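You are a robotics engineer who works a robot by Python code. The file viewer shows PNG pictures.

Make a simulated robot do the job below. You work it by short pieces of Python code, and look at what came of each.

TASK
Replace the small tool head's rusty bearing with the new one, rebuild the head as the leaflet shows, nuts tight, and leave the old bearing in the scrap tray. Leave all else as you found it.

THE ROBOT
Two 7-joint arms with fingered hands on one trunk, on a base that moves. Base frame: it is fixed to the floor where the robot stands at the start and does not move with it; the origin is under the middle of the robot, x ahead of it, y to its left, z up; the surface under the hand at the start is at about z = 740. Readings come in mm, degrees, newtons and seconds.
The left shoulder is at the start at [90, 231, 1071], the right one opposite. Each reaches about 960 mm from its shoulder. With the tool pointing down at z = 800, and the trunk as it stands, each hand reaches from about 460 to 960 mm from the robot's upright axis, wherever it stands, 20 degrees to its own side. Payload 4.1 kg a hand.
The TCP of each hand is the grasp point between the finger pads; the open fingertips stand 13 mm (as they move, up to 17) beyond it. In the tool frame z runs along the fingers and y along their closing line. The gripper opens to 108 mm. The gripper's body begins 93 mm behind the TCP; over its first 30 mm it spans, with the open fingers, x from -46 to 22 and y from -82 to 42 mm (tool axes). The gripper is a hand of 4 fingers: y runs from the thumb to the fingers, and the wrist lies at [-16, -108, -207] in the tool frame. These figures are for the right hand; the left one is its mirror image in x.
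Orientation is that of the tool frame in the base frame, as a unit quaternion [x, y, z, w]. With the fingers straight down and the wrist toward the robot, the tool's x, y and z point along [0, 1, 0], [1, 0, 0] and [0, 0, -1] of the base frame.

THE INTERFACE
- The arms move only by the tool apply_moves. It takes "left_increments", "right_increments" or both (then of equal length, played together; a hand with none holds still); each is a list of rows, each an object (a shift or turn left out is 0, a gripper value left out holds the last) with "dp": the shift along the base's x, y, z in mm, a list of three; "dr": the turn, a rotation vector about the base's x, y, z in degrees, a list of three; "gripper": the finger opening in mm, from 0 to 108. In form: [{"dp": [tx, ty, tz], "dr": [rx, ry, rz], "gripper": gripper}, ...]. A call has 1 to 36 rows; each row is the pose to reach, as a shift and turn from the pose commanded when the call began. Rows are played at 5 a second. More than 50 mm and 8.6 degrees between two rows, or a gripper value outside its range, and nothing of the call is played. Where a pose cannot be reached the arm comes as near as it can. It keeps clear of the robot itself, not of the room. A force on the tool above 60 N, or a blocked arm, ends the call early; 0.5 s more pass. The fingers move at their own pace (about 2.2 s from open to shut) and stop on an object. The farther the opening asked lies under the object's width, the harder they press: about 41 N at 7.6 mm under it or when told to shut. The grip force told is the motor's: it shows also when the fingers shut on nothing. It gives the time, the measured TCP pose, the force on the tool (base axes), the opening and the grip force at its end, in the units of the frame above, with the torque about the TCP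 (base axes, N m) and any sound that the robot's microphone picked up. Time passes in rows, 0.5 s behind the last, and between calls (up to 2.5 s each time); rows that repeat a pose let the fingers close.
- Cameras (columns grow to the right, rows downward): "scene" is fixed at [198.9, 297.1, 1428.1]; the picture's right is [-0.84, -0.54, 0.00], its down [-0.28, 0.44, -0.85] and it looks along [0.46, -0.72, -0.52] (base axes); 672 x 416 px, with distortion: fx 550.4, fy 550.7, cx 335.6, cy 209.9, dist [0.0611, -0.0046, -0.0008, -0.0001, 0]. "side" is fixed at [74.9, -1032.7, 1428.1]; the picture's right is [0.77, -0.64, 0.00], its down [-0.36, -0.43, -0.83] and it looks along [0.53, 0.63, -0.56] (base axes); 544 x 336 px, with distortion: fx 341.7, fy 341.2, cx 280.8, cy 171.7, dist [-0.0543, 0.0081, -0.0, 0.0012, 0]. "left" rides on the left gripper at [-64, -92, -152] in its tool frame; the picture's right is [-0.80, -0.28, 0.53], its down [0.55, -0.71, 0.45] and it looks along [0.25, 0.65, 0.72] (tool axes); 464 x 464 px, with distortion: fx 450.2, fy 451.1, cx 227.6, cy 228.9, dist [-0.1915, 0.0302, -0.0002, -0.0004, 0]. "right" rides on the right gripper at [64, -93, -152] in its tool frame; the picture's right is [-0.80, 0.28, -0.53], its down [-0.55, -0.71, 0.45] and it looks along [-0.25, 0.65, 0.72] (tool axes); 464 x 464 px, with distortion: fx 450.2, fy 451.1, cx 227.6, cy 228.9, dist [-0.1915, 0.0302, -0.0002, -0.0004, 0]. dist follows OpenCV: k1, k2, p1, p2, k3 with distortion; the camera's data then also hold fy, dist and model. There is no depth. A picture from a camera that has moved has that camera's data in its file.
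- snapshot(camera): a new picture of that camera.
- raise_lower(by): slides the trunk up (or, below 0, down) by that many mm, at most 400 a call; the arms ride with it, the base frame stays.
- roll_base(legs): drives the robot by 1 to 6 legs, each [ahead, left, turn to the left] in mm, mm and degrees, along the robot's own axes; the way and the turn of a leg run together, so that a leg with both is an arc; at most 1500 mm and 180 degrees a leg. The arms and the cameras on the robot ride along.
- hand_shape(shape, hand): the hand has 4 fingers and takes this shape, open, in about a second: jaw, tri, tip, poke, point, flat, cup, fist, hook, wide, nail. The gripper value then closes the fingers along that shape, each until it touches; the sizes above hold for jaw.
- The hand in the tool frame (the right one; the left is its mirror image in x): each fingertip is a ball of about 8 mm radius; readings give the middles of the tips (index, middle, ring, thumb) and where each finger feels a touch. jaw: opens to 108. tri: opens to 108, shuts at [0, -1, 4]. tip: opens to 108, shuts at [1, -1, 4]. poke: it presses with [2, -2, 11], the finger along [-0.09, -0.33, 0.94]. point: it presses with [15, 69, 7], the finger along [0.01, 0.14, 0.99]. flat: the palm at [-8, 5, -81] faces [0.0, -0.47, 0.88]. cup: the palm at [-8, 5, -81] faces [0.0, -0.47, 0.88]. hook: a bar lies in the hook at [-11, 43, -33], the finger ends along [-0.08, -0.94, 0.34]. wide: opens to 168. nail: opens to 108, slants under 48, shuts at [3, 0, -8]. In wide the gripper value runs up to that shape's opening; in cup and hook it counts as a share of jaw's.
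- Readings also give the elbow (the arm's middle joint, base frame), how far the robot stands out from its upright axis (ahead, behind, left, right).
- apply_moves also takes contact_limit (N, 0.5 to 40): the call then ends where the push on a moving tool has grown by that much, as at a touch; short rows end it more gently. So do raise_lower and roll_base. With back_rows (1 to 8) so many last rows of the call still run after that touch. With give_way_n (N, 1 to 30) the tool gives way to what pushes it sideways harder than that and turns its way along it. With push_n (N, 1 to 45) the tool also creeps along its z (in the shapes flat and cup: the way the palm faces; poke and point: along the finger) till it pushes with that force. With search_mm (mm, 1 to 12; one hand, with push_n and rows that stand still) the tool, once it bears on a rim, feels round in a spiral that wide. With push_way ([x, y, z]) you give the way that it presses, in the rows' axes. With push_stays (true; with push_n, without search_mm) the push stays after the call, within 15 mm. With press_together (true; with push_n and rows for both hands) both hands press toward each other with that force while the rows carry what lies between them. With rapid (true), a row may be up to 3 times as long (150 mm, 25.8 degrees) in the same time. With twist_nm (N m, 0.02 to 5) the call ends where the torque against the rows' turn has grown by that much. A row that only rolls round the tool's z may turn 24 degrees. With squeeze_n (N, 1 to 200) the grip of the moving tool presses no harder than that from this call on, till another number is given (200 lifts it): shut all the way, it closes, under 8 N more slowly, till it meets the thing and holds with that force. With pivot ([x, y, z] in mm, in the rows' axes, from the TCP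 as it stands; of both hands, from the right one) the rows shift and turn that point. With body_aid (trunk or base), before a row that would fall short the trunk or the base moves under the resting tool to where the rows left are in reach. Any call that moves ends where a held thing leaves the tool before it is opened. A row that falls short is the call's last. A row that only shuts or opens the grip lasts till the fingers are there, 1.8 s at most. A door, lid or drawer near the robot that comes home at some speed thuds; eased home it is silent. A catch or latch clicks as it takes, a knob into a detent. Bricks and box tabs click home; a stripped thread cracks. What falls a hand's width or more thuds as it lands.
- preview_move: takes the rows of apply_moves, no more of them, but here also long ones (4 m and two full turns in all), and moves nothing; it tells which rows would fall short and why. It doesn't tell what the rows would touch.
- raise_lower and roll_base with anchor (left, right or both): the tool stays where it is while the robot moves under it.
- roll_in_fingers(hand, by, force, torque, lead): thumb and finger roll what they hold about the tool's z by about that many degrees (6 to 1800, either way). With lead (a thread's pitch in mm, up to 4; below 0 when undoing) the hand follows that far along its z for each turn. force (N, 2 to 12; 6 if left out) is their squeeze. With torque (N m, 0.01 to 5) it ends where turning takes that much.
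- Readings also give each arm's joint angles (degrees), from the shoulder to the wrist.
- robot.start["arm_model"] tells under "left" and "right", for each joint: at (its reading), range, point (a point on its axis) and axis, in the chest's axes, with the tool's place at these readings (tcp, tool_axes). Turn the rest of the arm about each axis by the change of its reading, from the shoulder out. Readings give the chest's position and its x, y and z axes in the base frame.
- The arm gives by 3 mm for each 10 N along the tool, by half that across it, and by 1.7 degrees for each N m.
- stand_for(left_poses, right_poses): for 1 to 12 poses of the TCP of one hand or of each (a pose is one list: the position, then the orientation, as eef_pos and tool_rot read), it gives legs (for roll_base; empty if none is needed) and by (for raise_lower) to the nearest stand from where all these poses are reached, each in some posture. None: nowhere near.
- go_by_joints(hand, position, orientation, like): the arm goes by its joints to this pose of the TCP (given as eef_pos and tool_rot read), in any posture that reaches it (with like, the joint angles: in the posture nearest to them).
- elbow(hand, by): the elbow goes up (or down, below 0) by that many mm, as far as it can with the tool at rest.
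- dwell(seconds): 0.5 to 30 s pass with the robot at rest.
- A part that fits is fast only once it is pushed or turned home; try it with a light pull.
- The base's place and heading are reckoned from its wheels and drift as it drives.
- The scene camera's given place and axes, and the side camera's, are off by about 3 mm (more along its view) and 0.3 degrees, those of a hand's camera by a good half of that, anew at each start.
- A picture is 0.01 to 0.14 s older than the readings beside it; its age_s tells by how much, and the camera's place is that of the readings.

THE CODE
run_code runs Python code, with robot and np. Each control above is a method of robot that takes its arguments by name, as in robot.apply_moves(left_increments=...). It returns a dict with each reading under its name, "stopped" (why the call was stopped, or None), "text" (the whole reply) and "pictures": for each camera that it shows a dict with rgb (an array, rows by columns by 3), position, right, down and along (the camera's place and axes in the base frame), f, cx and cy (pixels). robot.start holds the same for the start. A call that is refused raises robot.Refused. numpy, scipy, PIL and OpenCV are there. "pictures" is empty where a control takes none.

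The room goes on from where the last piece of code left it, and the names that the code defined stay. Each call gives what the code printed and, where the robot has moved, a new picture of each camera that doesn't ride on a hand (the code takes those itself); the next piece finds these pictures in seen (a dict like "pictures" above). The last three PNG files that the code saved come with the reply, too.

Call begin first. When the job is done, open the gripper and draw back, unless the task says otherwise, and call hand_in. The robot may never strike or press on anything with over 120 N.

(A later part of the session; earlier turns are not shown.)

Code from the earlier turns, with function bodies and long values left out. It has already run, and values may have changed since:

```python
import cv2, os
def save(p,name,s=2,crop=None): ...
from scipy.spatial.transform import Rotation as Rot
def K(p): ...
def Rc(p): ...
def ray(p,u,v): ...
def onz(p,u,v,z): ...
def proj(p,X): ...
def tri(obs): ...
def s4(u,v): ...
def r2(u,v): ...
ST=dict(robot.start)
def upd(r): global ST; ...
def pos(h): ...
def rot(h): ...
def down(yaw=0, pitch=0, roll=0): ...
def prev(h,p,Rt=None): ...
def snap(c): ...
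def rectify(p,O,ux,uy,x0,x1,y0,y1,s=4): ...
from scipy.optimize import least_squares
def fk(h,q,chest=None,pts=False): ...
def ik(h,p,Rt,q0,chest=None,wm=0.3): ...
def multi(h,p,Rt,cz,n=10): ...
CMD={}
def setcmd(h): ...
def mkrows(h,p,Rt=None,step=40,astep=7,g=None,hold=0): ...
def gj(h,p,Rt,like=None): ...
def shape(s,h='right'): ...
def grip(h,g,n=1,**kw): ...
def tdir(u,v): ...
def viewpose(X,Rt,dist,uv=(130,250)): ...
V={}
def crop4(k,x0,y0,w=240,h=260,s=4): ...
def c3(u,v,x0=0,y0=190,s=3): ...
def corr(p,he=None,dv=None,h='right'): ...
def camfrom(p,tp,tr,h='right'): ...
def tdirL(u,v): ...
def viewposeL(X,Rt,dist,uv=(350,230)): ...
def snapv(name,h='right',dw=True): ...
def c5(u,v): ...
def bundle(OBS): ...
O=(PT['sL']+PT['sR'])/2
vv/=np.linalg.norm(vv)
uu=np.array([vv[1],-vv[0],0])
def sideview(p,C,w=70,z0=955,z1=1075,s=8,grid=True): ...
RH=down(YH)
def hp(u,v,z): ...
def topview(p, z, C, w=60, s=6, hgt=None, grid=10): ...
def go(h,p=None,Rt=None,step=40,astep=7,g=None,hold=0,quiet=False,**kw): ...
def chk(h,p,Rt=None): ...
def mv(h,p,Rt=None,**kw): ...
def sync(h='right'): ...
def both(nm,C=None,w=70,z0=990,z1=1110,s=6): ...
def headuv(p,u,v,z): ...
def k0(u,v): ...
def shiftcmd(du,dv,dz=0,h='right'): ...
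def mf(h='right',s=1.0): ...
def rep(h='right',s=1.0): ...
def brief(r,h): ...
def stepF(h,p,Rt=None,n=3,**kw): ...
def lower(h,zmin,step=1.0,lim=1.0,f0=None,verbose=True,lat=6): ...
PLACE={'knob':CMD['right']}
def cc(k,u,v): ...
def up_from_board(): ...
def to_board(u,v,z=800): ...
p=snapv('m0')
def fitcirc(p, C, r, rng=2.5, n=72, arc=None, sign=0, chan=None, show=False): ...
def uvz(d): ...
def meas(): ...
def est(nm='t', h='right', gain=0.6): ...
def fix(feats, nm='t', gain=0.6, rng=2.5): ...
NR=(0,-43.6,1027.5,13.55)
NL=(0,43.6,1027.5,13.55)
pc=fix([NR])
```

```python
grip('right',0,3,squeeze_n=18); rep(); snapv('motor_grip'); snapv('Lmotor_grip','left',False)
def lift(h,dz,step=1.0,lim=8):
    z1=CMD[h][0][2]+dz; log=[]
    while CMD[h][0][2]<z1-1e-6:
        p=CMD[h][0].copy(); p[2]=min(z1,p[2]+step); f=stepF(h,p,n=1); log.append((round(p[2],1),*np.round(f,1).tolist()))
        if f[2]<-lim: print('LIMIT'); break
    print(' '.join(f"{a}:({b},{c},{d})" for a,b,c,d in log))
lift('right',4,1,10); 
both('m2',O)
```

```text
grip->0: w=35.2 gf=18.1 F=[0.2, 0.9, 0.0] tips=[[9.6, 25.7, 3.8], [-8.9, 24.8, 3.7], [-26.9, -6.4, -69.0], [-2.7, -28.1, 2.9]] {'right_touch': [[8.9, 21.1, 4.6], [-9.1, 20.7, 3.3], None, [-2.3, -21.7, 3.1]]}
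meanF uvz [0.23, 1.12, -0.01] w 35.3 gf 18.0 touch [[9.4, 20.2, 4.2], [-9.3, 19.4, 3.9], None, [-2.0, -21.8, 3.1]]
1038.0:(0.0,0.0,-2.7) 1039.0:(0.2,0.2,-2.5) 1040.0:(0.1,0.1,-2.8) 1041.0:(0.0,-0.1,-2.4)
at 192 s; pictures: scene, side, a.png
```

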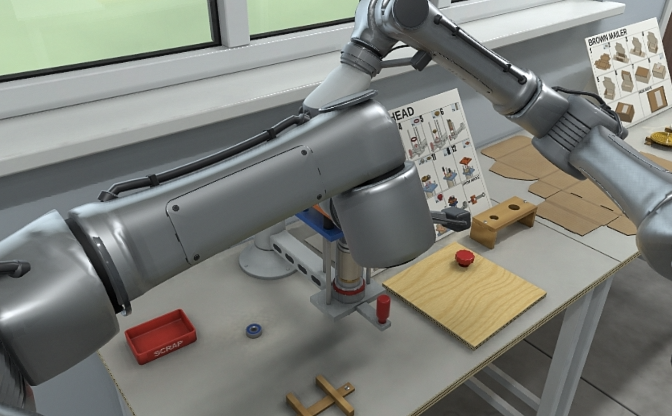

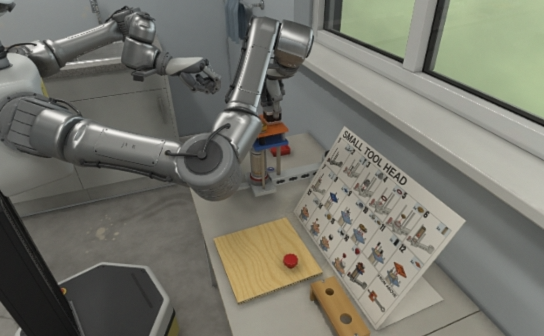

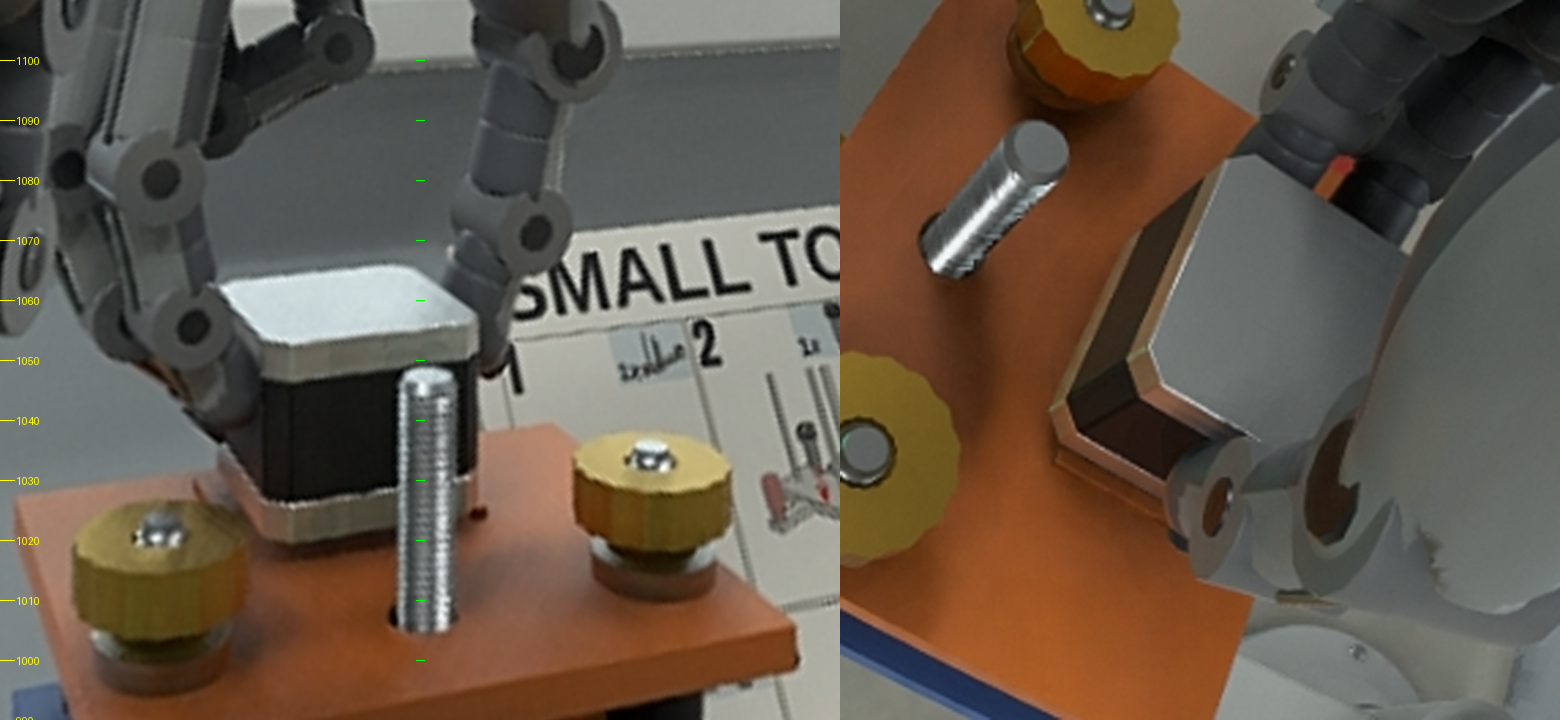

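```python
go('right',hp(44.8,0,1062),RH,step=3,quiet=True,contact_limit=3); rep()
go('right',hp(44.8,0,1125),RH,step=10,quiet=True); rep()
both('m3',hp(44.8,0,0),w=60,z0=990,z1=1140,s=6)
save(V['m3'],'r.png',2)
```

```text
meanF uvz [0.31, -0.04, -2.49] w 34.8 gf 18.5 touch [[9.5, 20.0, 3.7], [-8.5, 19.9, 5.6], None, [-2.5, -21.5, 3.0]]
meanF uvz [0.02, 0.01, -2.5] w 34.5 gf 18.1 touch [[9.1, 20.0, 3.6], [-9.0, 20.0, 5.2], None, [-2.0, -21.6, 2.7]]
at 198 s; pictures: scene, side, a.png, r.png
```

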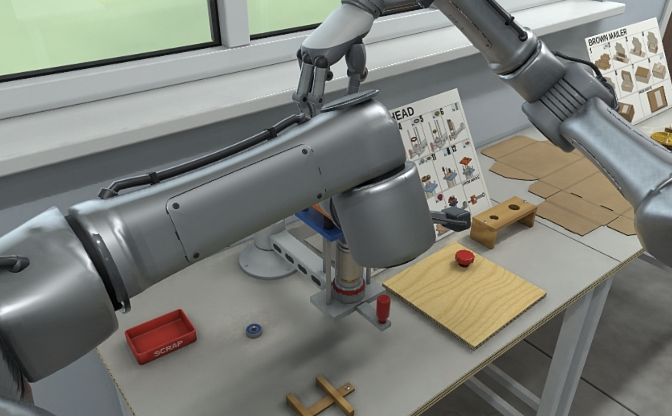

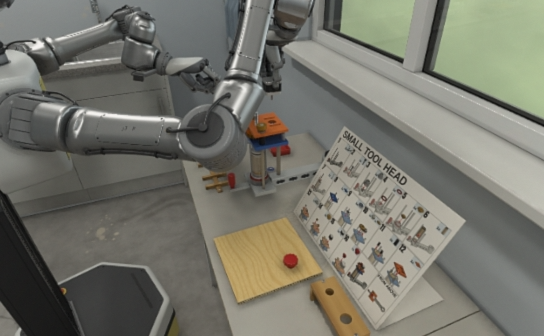

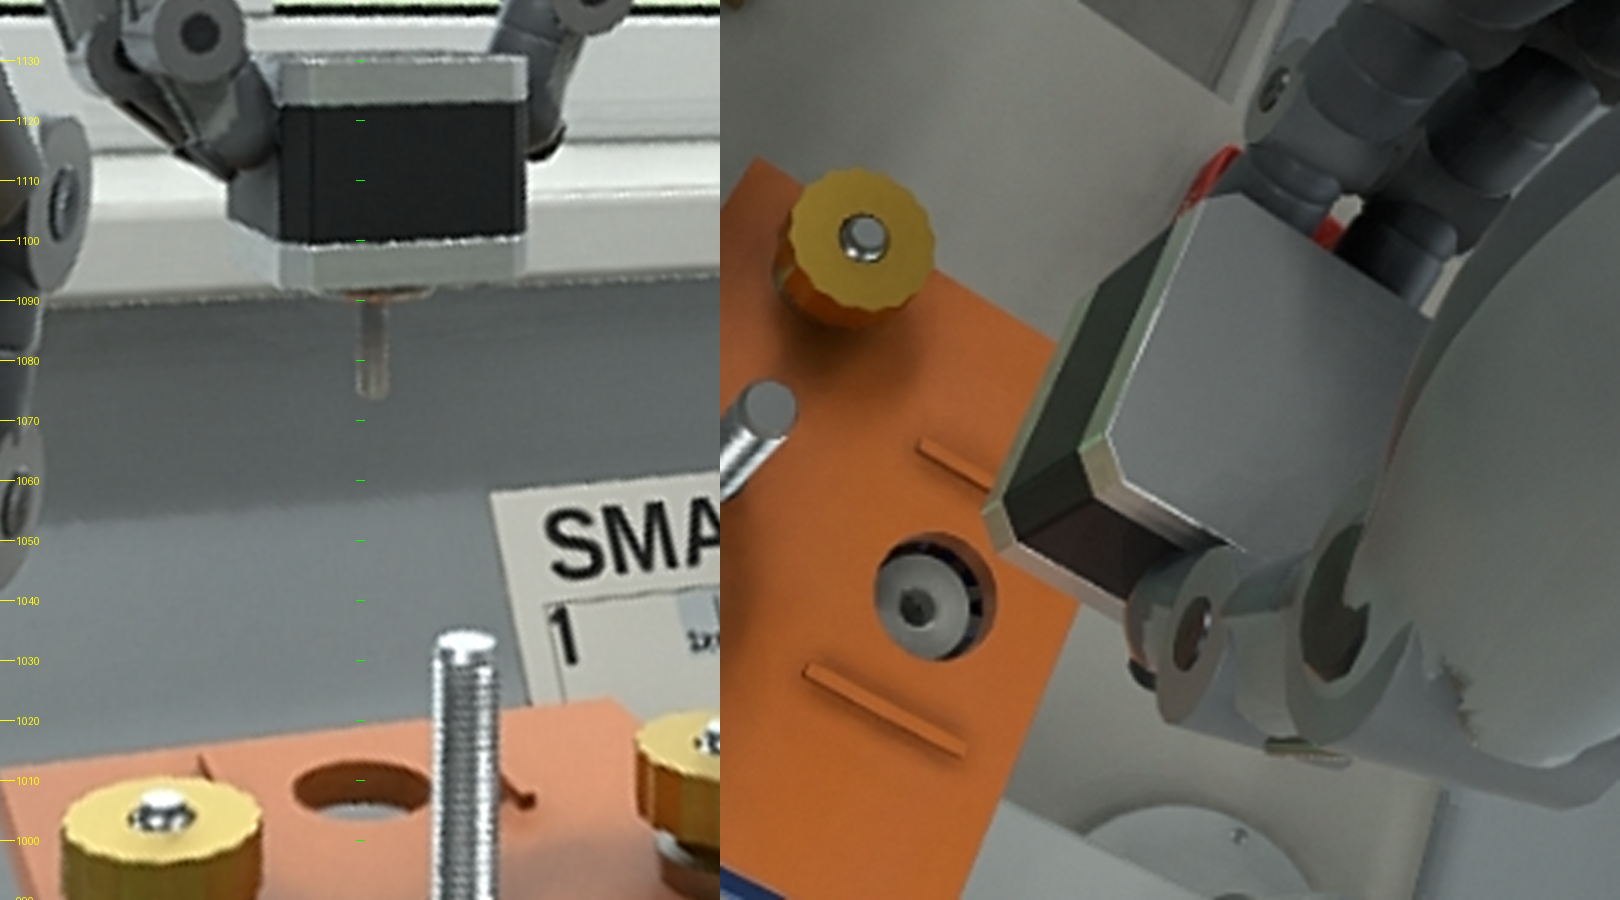

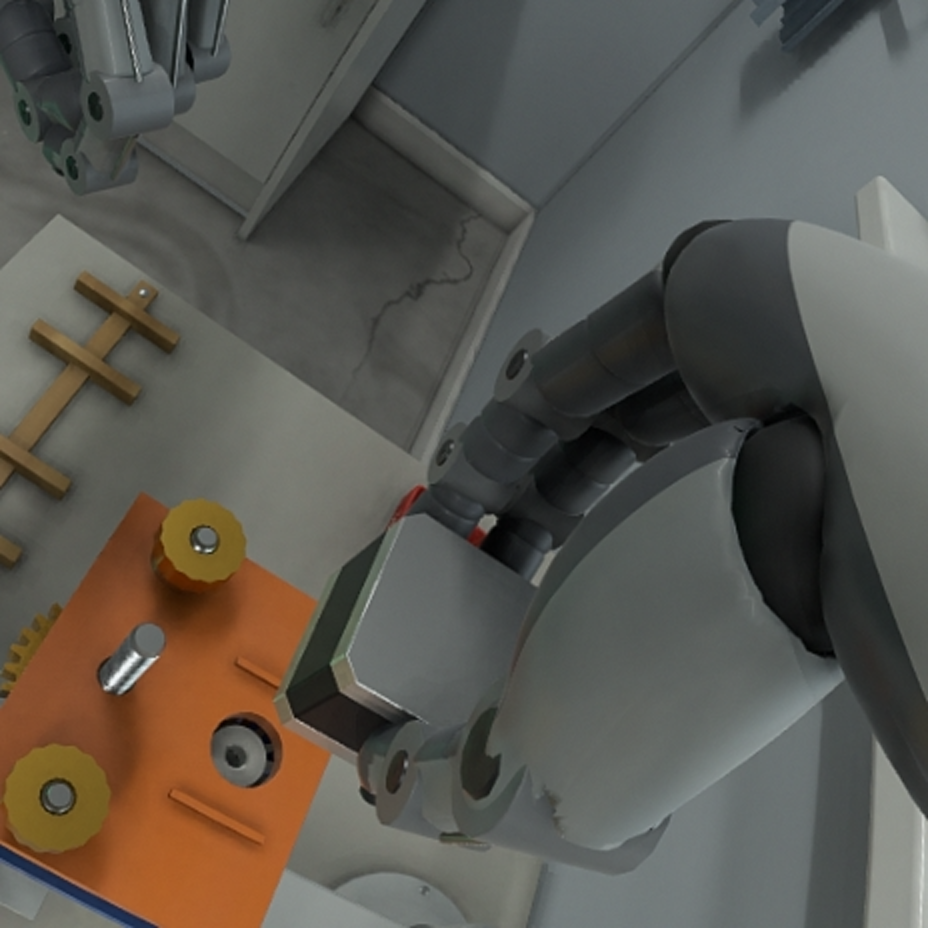

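```python
H2=np.array([429.8,-809.6,794.]); 
for k in ('b2','b4'): print(fitcirc(corr(V[k]),H2,12.2,3), uvz(H2-O))
RK=down(-10)
mv('right',hp(0,-170,1125),RH,quiet=True,step=30)
mv('right',hp(-40,-400,1000),down(20),quiet=True,step=30)
mv('right',[H2[0],H2[1],905],RK,step=25,hold=1)
pc,e=est('t',gain=1); print(e); save(V['t'],'r.png',2)
save(topview(pc,794,H2,80,6,50),'a.png',1)
```

```text
[  17.5 -495.6   12.5    1. ] [  17.5 -494.9 -235.7]
[  19.  -496.2   12.5    0.8] [  17.5 -494.9 -235.7]
t=205.0 stop=None pos=[ 428.5 -809.5  903.7] F=[-1.1 -0.4 -3.6] T=[-0.01, 0.01, 0.0] w=34.6 gf=18.1 | 
   err [-1.3  0.1 -1.3] [-0.2  0.1  0.2] q [-17  76  33  85  80 -68  -8]
[-0.9  0.8 -1.1]
at 205 s; pictures: scene, side, r.png, a.png
```

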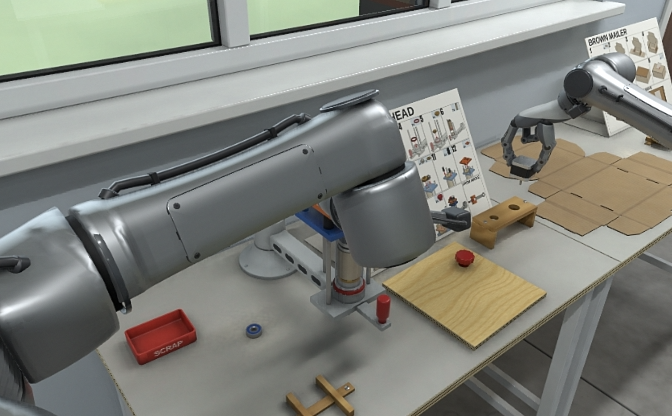

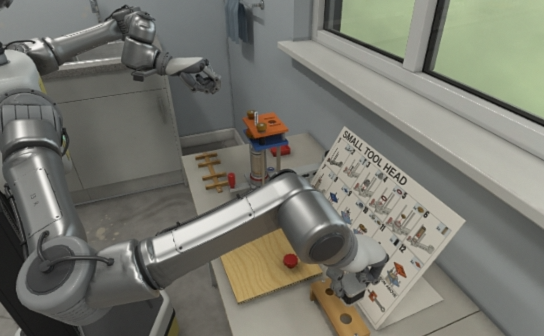

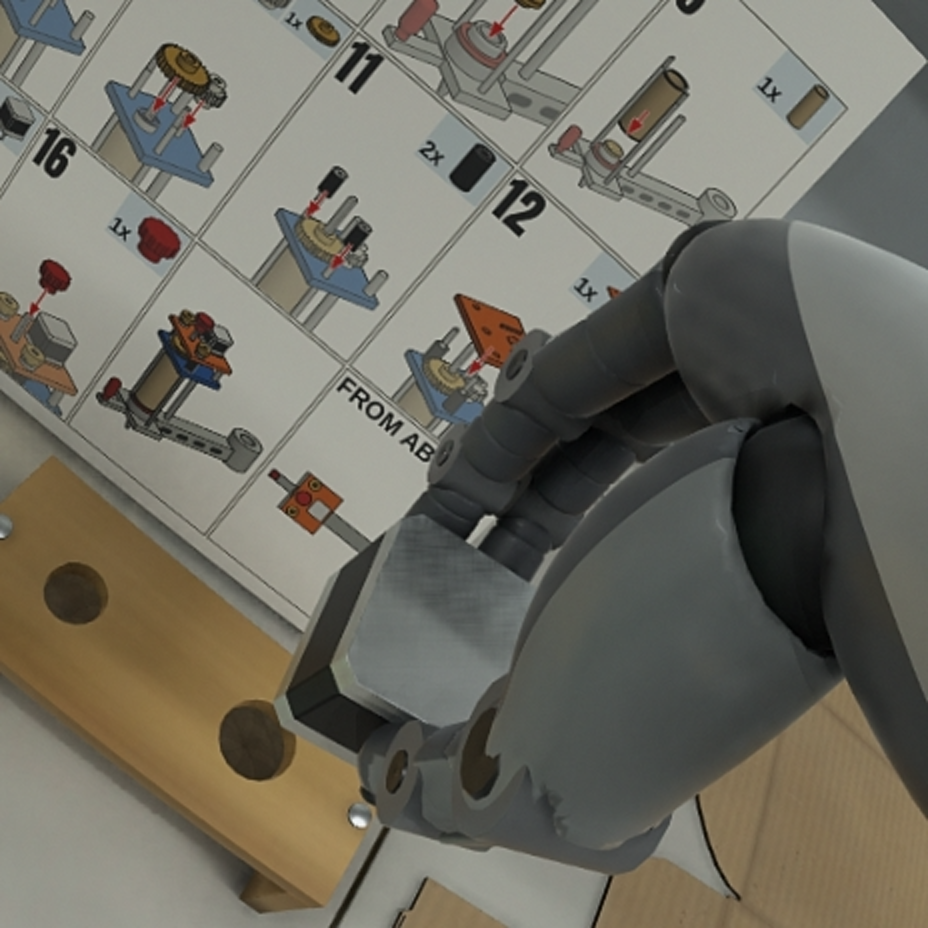

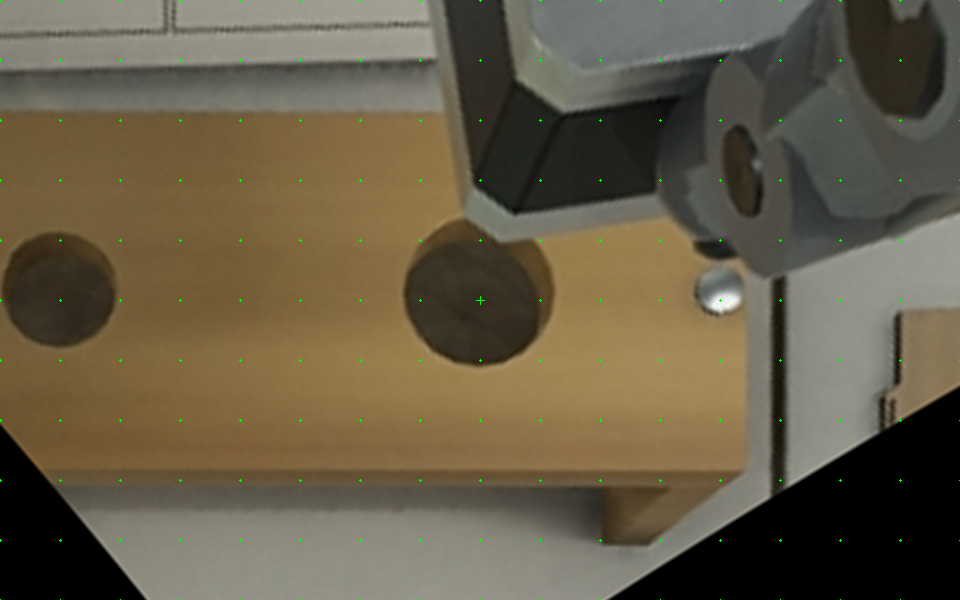

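```python
a=fitcirc(pc,H2+uu*1.5,12.4,2,arc=(60,330)); print(a)
H2=hp(a[0],a[1],794); T=H2+RK.apply([0,1.2,0])
go('right',[T[0],T[1],860],RK,step=15,quiet=True)
pc,e=est('t'); a=fitcirc(pc,H2+vv*70,9.4,2); print(a,uvz(H2+vv*70-O),e)
go('right',[T[0],T[1],834],RK,step=5,quiet=True,contact_limit=3)
lower('right',818,1.0,2.0)
```

```text
[  19.  -494.7   12.5    0.9]
[  19.1 -425.3    9.5    1. ] [  19.  -424.7 -235.7] [ 0.1 -0.5  1.9]
f0 -2.58 833.0:(0.1,-0.2,-2.2) 832.0:(-0.1,0.3,-2.1) 831.0:(0.1,0.1,-2.3) 830.0:(-0.4,-0.2,-3.0) 829.0:(0.0,0.2,-2.7) 828.0:(-0.2,0.2,-2.1) 827.0:(0.5,0.1,-2.3) 826.0:(-0.1,0.3,-3.0) 825.0:(-0.0,-0.1,-2.8) 824.0:(0.0,-0.0,-2.4) 823.0:(0.2,0.1,-2.1) 822.0:(0.2,0.9,1.1)
at 224 s; pictures: scene, side
```

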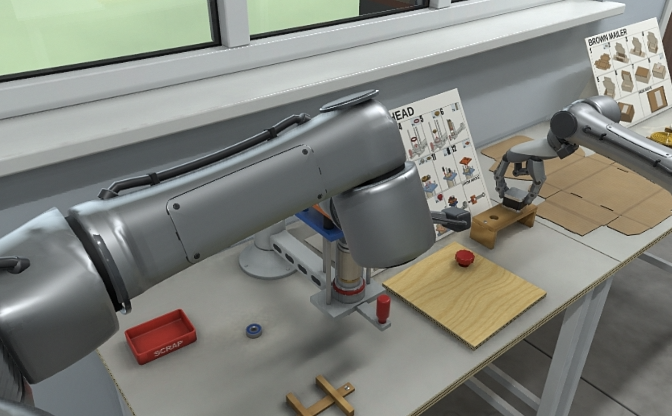

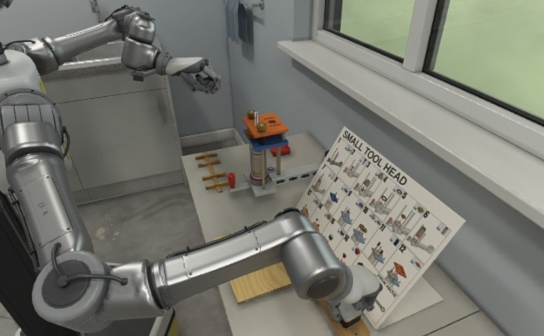

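```python
PLACE['motor']=CMD['right']; snapv('motor_down')
grip('right',64,2); snapv('motor_rel')
go('right',[T[0],T[1],890],RK,step=15,quiet=True); snapv('t')
save(np.hstack([V[k]['rgb'][200:464,60:324] for k in ('motor_down','motor_rel','t')]),'b.png',2)
mv('right',hp(-40,-400,1000),down(20),quiet=True,step=30)
mv('right',hp(-10,-150,1110),RH,quiet=True)
shape('tip')
print(CMD['right'][0],pos('right'))
```

```text
grip->64: w=63.0 gf=0.1 F=[0.0, -0.2, 0.1] tips=[[8.4, 39.1, 3.4], [-9.8, 38.6, 4.9], [-26.9, -9.4, -60.6], [-4.3, -40.2, 3.1]] {}
tip 100.5 [[-0.9, 62.2, 3.5], [-9.5, -5.0, -46.0], [-26.9, -9.4, -60.6], [-7.7, -60.7, 1.8]] None
[ 513.3 -473.9 1110. ] [ 513.2 -473.8 1110.8]
at 234 s; pictures: scene, side, b.png
```

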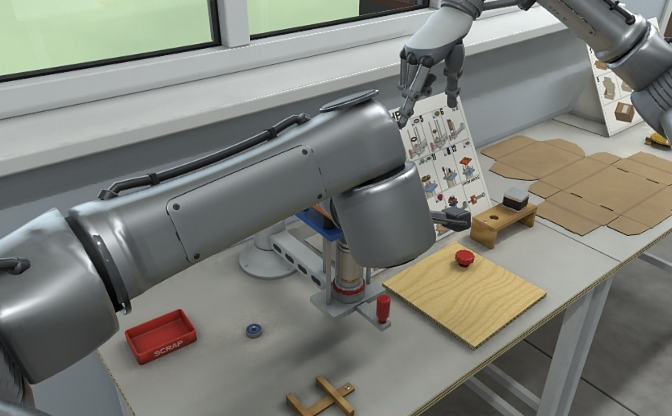

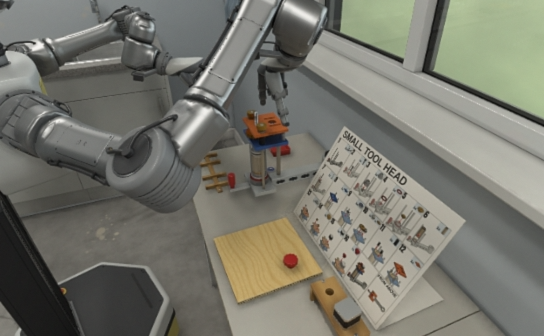

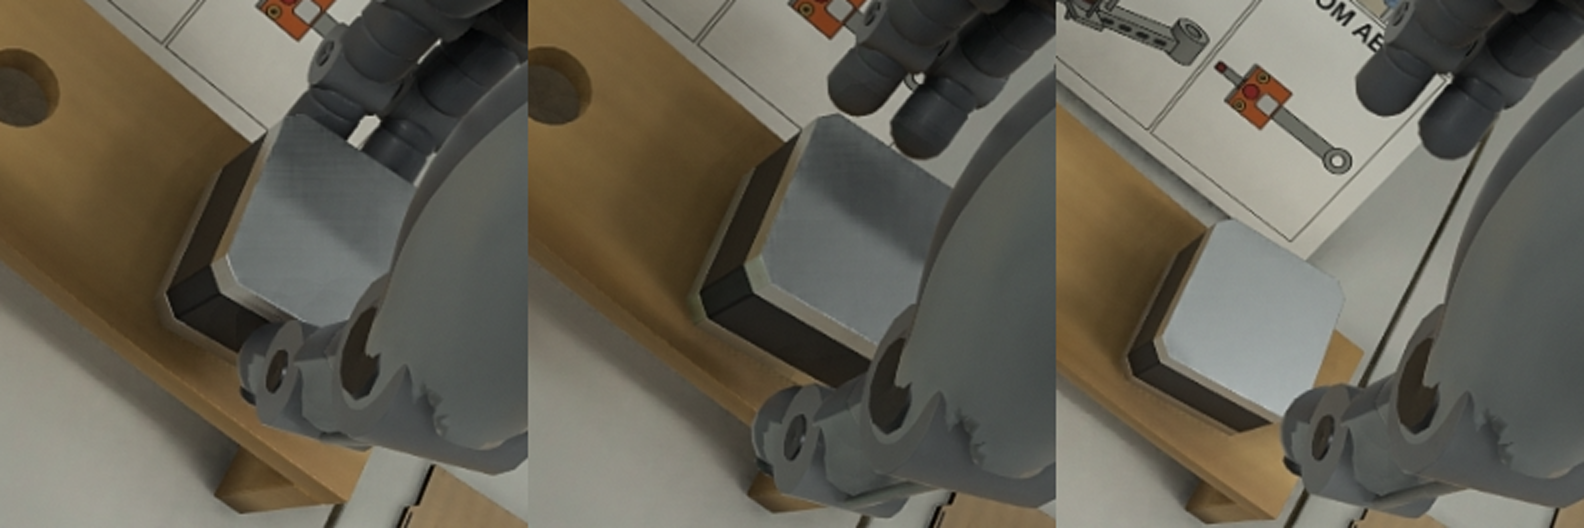

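```python
RN=down(15)
def tcpfor(u,v,z,Rt,off=(-0.4,-0.7,3.7)):
    return hp(u,v,z)-Rt.apply(np.array(off,float))
mv('right',tcpfor(0,-43.6,1085,RN),RN,g=46,hold=3,quiet=True)
pc=fix([NR,NL],gain=1.0)
go('right',tcpfor(0,-43.6,1045,RN),RN,step=15,quiet=True)
pc=fix([NR,NL])
go('right',tcpfor(0,-43.6,1022.7,RN),RN,step=6,quiet=True,contact_limit=4)
pc=fix([NR,NL])
go('right',tcpfor(0,-43.6,1022.7,RN),RN); rep()
both('n0',hp(0,-43.6,0),w=60,z0=990,z1=1090,s=7)
```

```text
fix: readings off [ 0.3 -0.4  0.2] features [[-0.41, -0.18, 13.57, 0.86], [-0.42, 0.24, 13.59, 0.94]]
fix: readings off [-1.6  0.2  0.4] features [[0.04, -1.19, 13.6, 0.82], [0.11, -0.57, 13.61, 0.93]]
fix: readings off [ 1.1 -1.  -0.1] features [[-0.28, -0.33, 13.56, 0.97], [-0.23, 0.28, 13.61, 0.92]]
t=244.6 stop=None pos=[ 555.8 -376.3 1026.1] F=[ 0.5  0.1 -0.8] T=[0.01, -0.03, 0.04] w=46.7 gf=0.0 | 
   err [-1.4 -0.7 -0.3] [ 0.1 -0.1 -0. ] q [ 37  90 -20 130  80 -69  38]
meanF uvz [0.0, -0.1, -0.24] w 46.7 gf 0.1 touch None
at 246 s; pictures: scene, side, a.png
```

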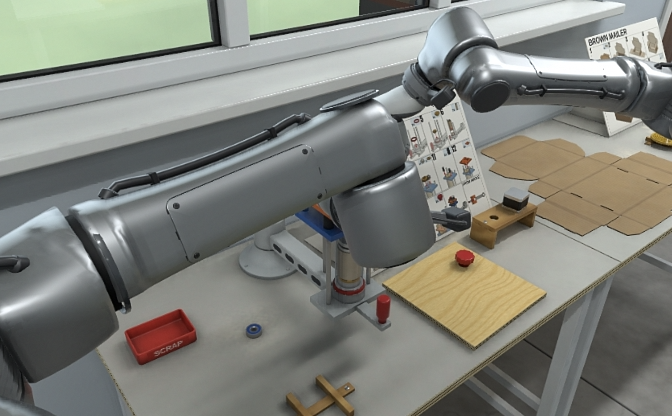

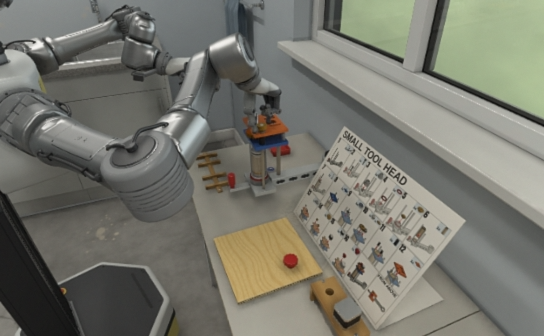

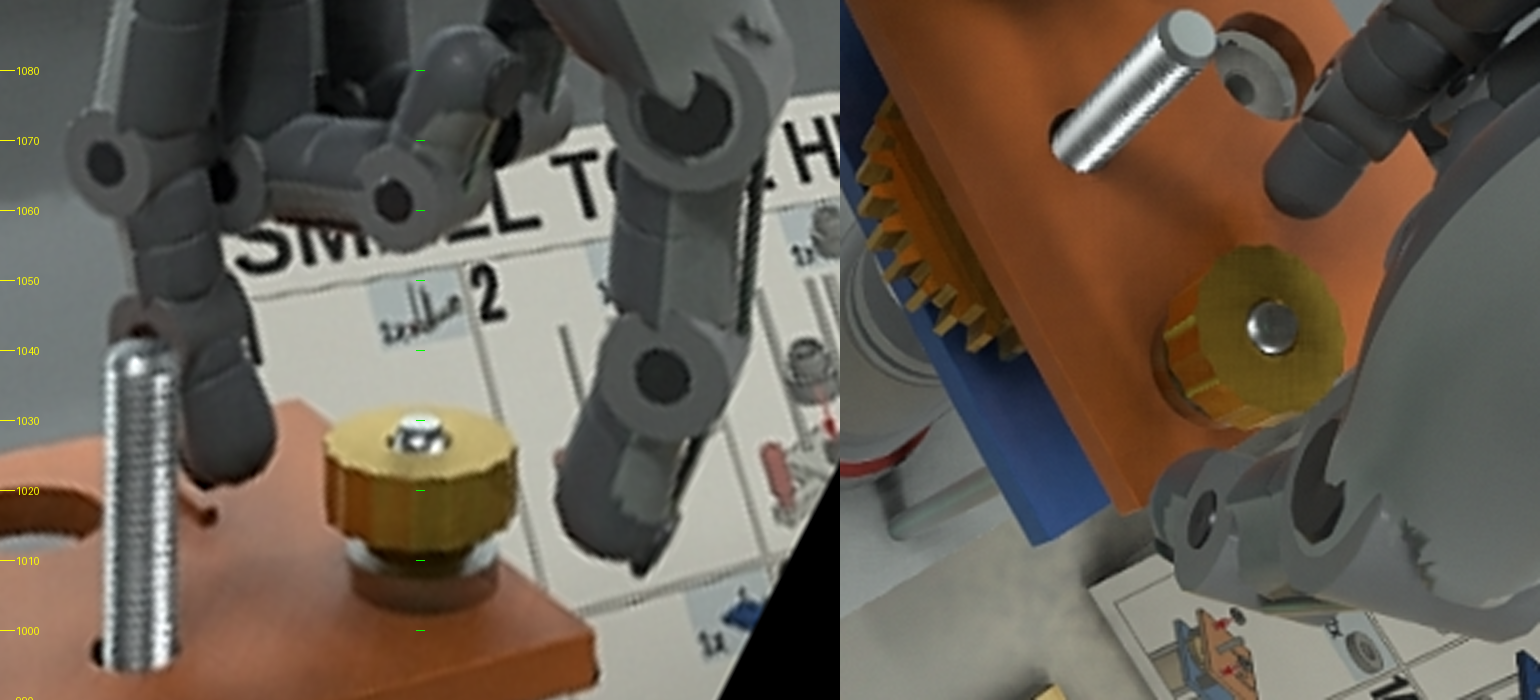

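```python
grip('right',0,3,squeeze_n=22); rep(); snapv('nR_tight'); snapv('LnR_tight','left',False)
def twist(u,v,z,y0,y1,step=3,lim=0.5,off=(-0.4,-0.7,3.7),pitch=0):
    log=[]; n=int(round(abs(y1-y0)/step))
    for y in np.linspace(y0,y1,n+1)[1:]:
        Rt=down(y); f=stepF('right',tcpfor(u,v,z+pitch*(y-y0)/360,Rt,off),Rt,n=1); T=ST['right_wrist_torque'][2]
        log.append(f"{y:.0f}:T{T} F{np.round(f,1).tolist()}")
        if abs(T)>lim or np.linalg.norm(f)>12: break
    print(' | '.join(log)); return y
twist(0,-43.6,1022.7,15,39,3)
snapv('t')
save(np.hstack([topview(corr(V[k]),1027.5,hp(0,-43.6,0),35,8,grid=0) for k in ('nR_tight','t')]),'b.png',1)
both('n1',hp(0,-43.6,0),w=60,z0=990,z1=1090,s=7)
```

```text
grip->0: w=21.0 gf=22.2 F=[0.6, -3.0, 0.4] tips=[[2.5, 15.9, 4.0], [-9.1, -4.4, -61.4], [-26.5, -5.1, -70.5], [-0.8, -19.8, 2.8]] {'right_touch': [[2.5, 11.9, 4.0], None, None, [0.8, -15.5, 2.3]]}
meanF uvz [1.37, -2.2, -0.16] w 21.0 gf 21.9 touch [[2.7, 11.9, 3.5], None, None, [0.1, -13.9, 3.0]]
18:T-0.06 F[1.7, -1.0, -0.0] | 21:T-0.08 F[0.6, -1.6, 0.8] | 24:T-0.11 F[1.5, -1.1, 0.4] | 27:T-0.09 F[0.1, -2.0, 1.0] | 30:T-0.1 F[1.4, -2.8, 1.0] | 33:T-0.08 F[0.1, -2.9, 1.3] | 36:T-0.09 F[-0.6, -3.0, 1.1] | 39:T-0.09 F[1.9, -0.7, 0.6]
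at 261 s; pictures: scene, side, b.png, a.png
```

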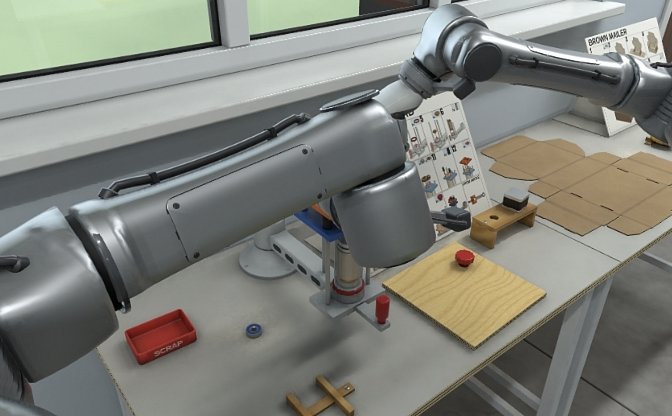

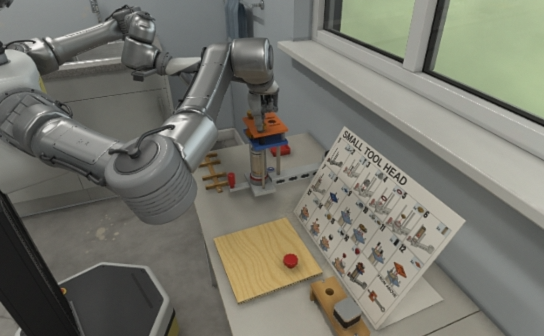

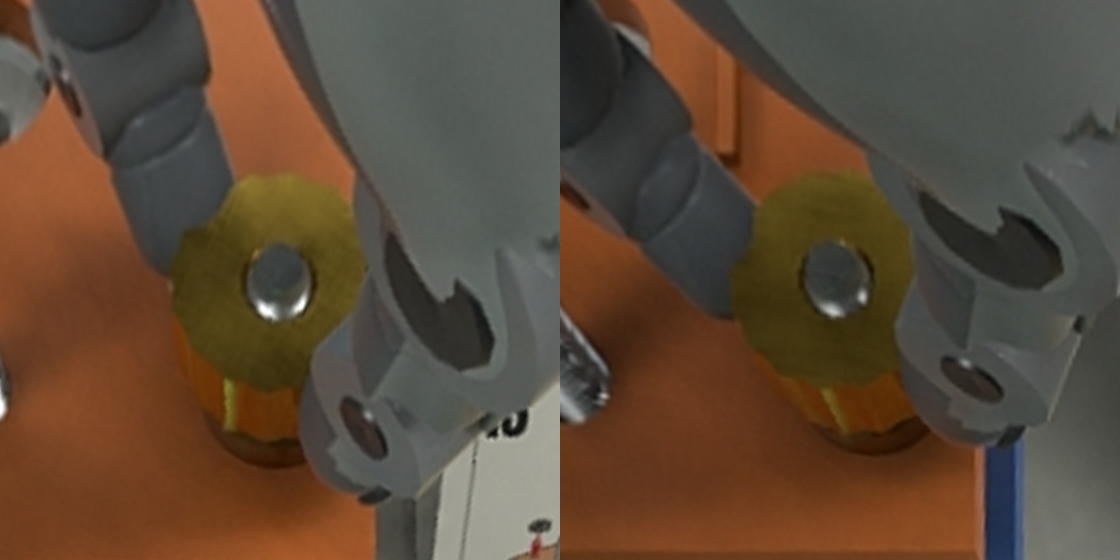

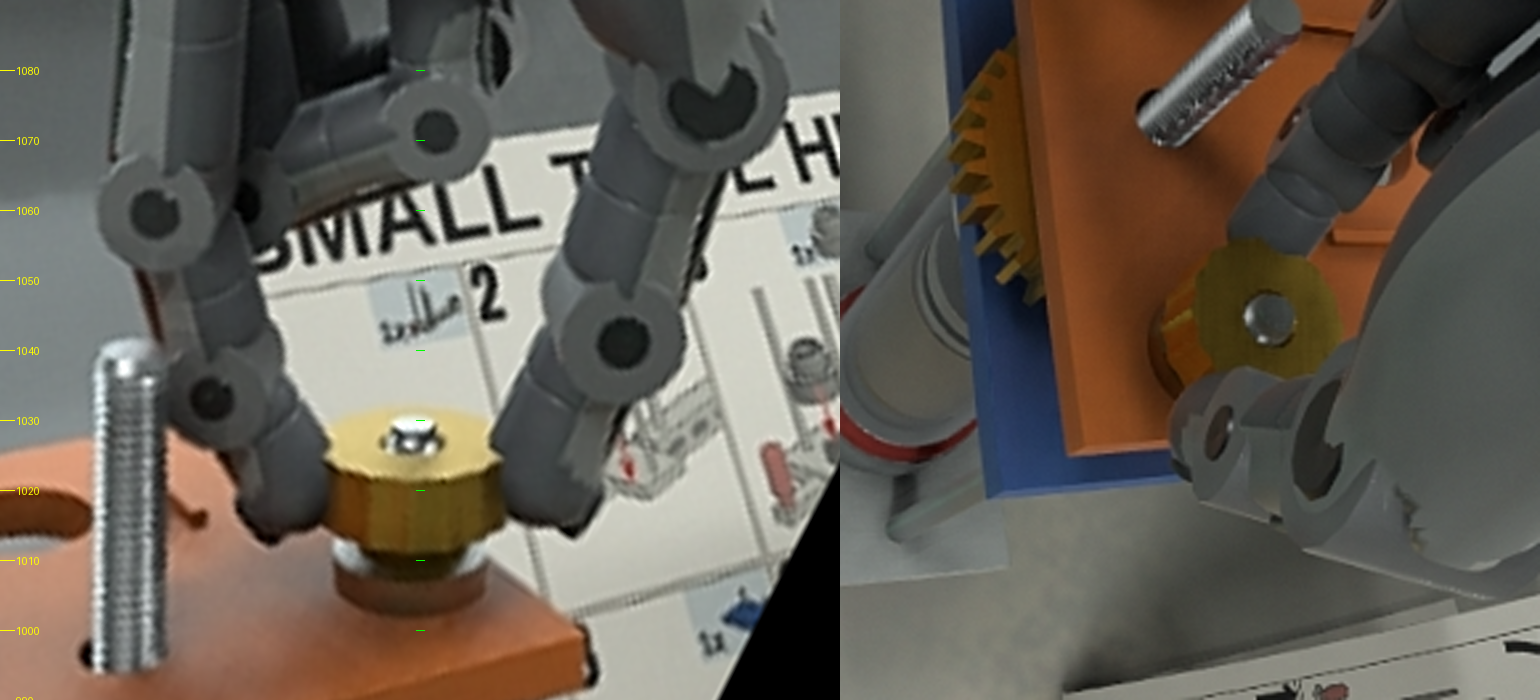

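```python
O0=O.copy();uu0=uu.copy();vv0=vv.copy();PIV=O0+uu0*240
def sethead(th):
    global O,uu,vv,TH
    Rz=Rot.from_euler('z',th,degrees=True); O=PIV+Rz.apply(O0-PIV); uu=Rz.apply(uu0); vv=Rz.apply(vv0); TH=th
TH=0
def headangle(p=None,ref='L1'):
    # match the blue plate's front face between the first side picture and now
    p=corr(snapv('Lt','left',False),h='left') if p is None else p
    pr=corr(V[ref],h='left')
    def patch(cam,th):
        Rz=Rot.from_euler('z',th,degrees=True); o=PIV+Rz.apply(O0-PIV); u_=Rz.apply(uu0); v_=Rz.apply(vv0)
        c=o+u_*(-23.4); c[2]=966
        im=rectify(cam,c,-v_,np.array([0,0,-1.]),-68,68,-5,9,4).astype('f4'); b=im[...,2]-im[...,0]; return (b-b.mean())/b.std()
    a=patch(pr,0); ths=np.arange(-4,4,0.02); sc=[np.mean((patch(p,t)-a)**2) for t in ths]; i=int(np.argmin(sc)); return ths[i],sc[i]
grip('right',44,2)
th,sc=headangle(); print('head angle',th,sc,'shift',-240*np.radians(th)); sethead(th)
OT=(1.0,-0.7,3.7)
go('right',tcpfor(0,-43.6,1022.7,RN,OT),RN,astep=5,quiet=True)
pc=fix([NR,NL]); go('right',tcpfor(0,-43.6,1022.7,RN,OT),RN,quiet=True)
r=upd(robot.roll_in_fingers(hand='right',by=-360,force=8,lead=-1.25)); brief(r,'right'); print({k:v for k,v in r.items() if 'roll' in k})
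print(pos('right')-CMD['right'][0])
both('n2',hp(0,-43.6,0),w=60,z0=990,z1=1090,s=7)
```

```text
grip->44: w=45.2 gf=0.0 F=[0.3, 0.0, 0.8] tips=[[1.0, 29.4, 4.3], [-9.5, -3.6, -50.9], [-27.3, -8.4, -60.8], [-1.9, -29.7, 2.5]] {}
head angle -0.23999999999999666 0.050693683 shift 1.0053096491487197
fix: readings off [-0.1 -0.9 -1.1] features [[-0.04, -0.67, 13.56, 0.93], [0.21, -0.01, 13.65, 0.94]]
t=314.9 stop=None pos=[ 556.6 -375.6 1027.8] F=[0.5 0.7 0.2] T=[0.03, -0.01, 0.0] w=34.5 gf=0.1 | fingers rolled: -360.0 / strokes: 5
{'fingers rolled': -360.0}
[-1.1  0.3  1.4]
at 315 s; pictures: scene, side, a.png
```

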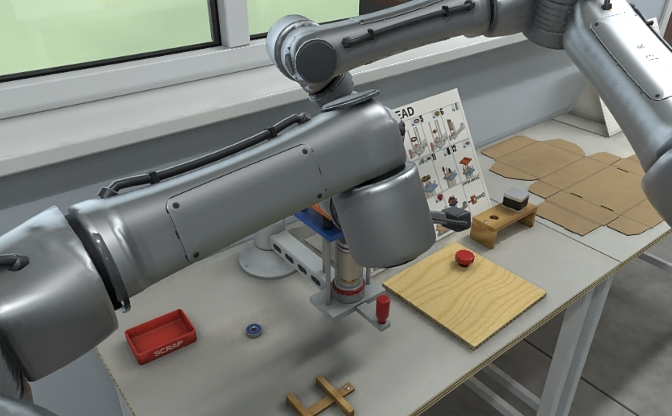

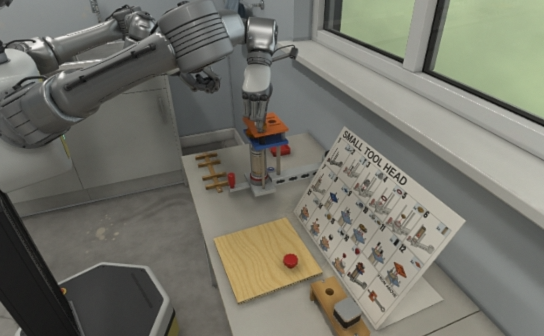

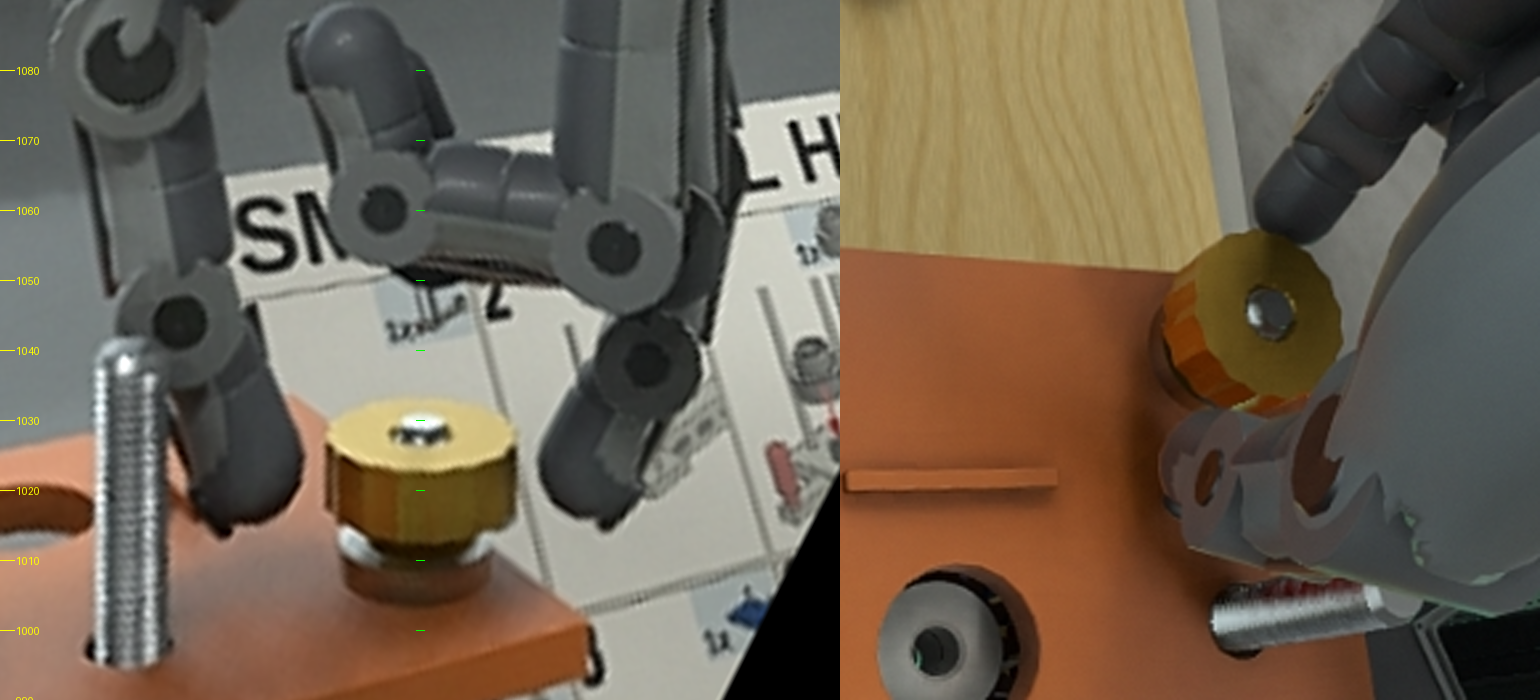

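```python
print(r['text'])
def yawof(Rt): 
    y=Rt.apply([0,1,0]); return np.degrees(np.arctan2(y[1],y[0]))
print(yawof(rot('right')),rot('right').apply([0,0,1])*100)
print(headangle())
save(V['Lt'],'l.png',2)
_,_,J=fk('right',ST['right_joint angles'],pts=True); print(J)
```

```text
time_s: 314.9
left_eef_pos: [515.2, -213.7, 1065.3]
left_tool_rot: [0.875, 0.391, 0.115, 0.261]
left_ft_force: [0.1, 0.5, -0.1]
left_mean force: [-0.01, -0.29, -0.06]
left_wrist_torque: [0.03, -0.01, 0.0]
left_gripper_width: 0.0
left_gripper_force: 0.0
left_shape: fist
left_fingertips: [[-8.2, 7.4, -21.7], [9.9, -7.9, -61.3], [26.7, -10.7, -67.9], [-10.3, 24.7, -35.3]]
left_joint angles: [95.9, 27.5, -64.4, 115.4, -145.1, 69.8, -103.1]
left_elbow: [470.4, 255.2, 1208.4]
right_eef_pos: [556.6, -375.6, 1027.8]
right_tool_rot: [0.913, -0.407, -0.011, 0.002]
right_ft_force: [0.5, 0.7, 0.2]
right_mean force: [-0.26, -0.13, 0.29]
right_wrist_torque: [0.03, -0.01, 0.0]
right_gripper_width: 34.5
right_gripper_force: 0.1
right_shape: tip
right_fingertips: [[-0.2, 25.3, 3.9], [-9.9, -5.3, -51.1], [-27.3, -8.4, -60.8], [-2.3, -25.2, 2.6]]
right_joint angles: [106.8, 68.5, -99.5, 102.9, 118.0, -115.4, -171.8]
right_elbow: [343.0, -477.7, 1300.9]
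trunk travel left (down, up): [-628.0, 312.0]
robot x, y, heading: [-0.1, 0.3, 0.1]
stands out: [703.0, 289.0, 324.0, 562.0]
chest position: [4.0, -1.8, 1120.7]
chest axes: [[1.0, 0.0, -0.0044], [0.0, 1.0, 0.0015], [0.0044, -0.0015, 1.0]]
fingers rolled: -360.0
strokes: 5
-138.0463371883203 [  -2.2    0.5 -100. ]
(np.float64(-0.1799999999999966), np.float32(0.032577366))
[[  70.8 -165.7 1121. ]
 [  91.6 -230.9 1147.7]
 [ 160.5 -310.5 1194. ]
 [ 345.7 -476.9 1298. ]
 [ 436.3 -414.8 1287.5]
 [ 626.5 -290.  1234. ]
 [ 601.  -312.2 1190.5]]
at 315 s; pictures: l.png
```

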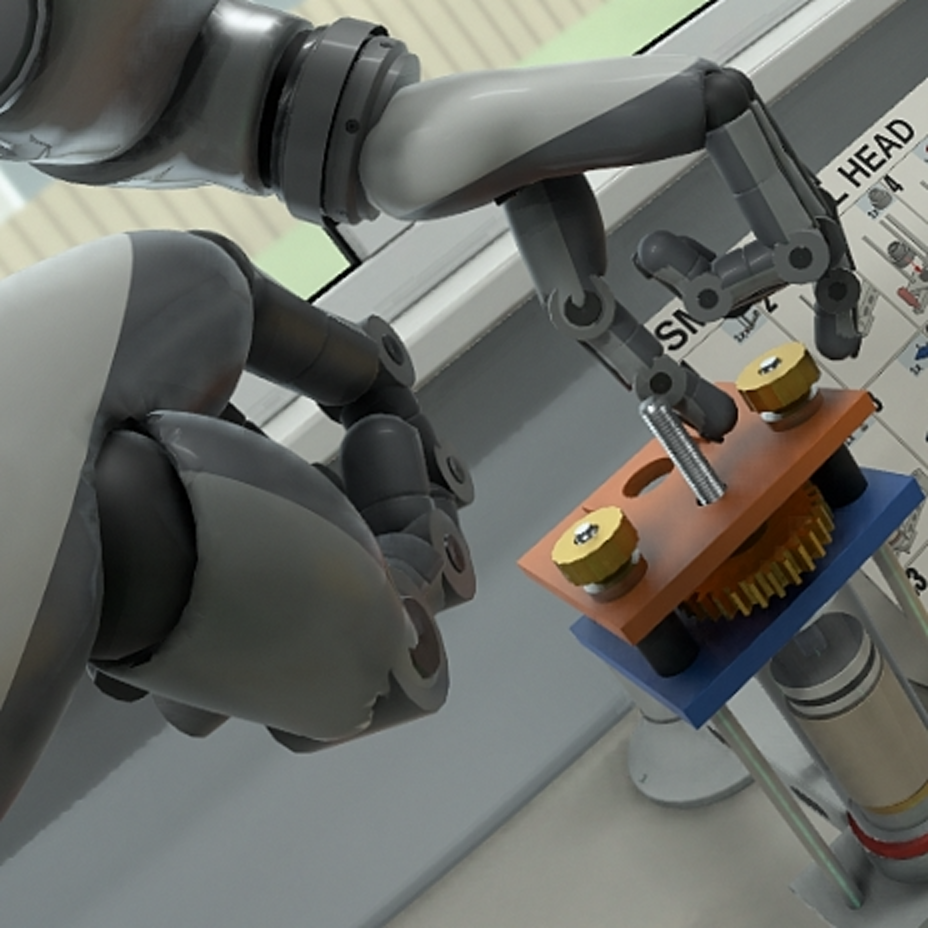

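```python
setcmd('right')
go('right',tcpfor(0,-43.6,1024,down(185),OT),down(185),astep=5,contact_limit=5)
go('right',tcpfor(0,-43.6,1075,down(170),OT),down(170),astep=5,step=10,contact_limit=5)
mv('right',tcpfor(0,-43.6,1075,down(90),OT),down(90))
mv('right',tcpfor(0,-43.6,1075,RN,OT),RN,g=42)
for y in (-45,45): print(y,chk('right',tcpfor(0,-43.6,1024,down(y),OT),down(y)))
```

```text
t=317.5 stop=None pos=[ 556.8 -373.8 1027.1] F=[-1.1  1.  -0.6] T=[0.01, 0.01, -0.01] w=34.5 gf=0.2 | 
   err [ 0.8  0.4 -0.6] [-0.4  0.4  0.2] q [ 107   68 -102   90  135 -112 -145]
t=319.9 stop=None pos=[ 557.6 -373.9 1078.2] F=[ 0.  -0.3  0.6] T=[0.02, -0.01, 0.01] w=34.5 gf=0.0 | 
   err [ 1.3  0.1 -0.5] [0.1 0.1 0.3] q [ 112   69 -103   84  143 -114 -134]
t=322.8 stop=None pos=[ 557.9 -374.9 1078.1] F=[ 0.  -0.2  0. ] T=[-0.01, 0.0, 0.03] w=34.5 gf=0.1 | 
   err [ 0.1 -0.5 -0.6] [0.3 0.1 0. ] q [ 117   87 -109   95  150  -74  -71]
t=325.4 stop=None pos=[ 556.7 -376.2 1077. ] F=[-0.5  0.1 -0.1] T=[0.02, -0.03, -0.01] w=41.8 gf=0.1 | 
   err [-1.  -0.3 -1.7] [ 0.3 -0.   0.1] q [ 131  101 -123  128   89  -50   37]
-45 True
45 True
at 325 s; pictures: scene, side
```

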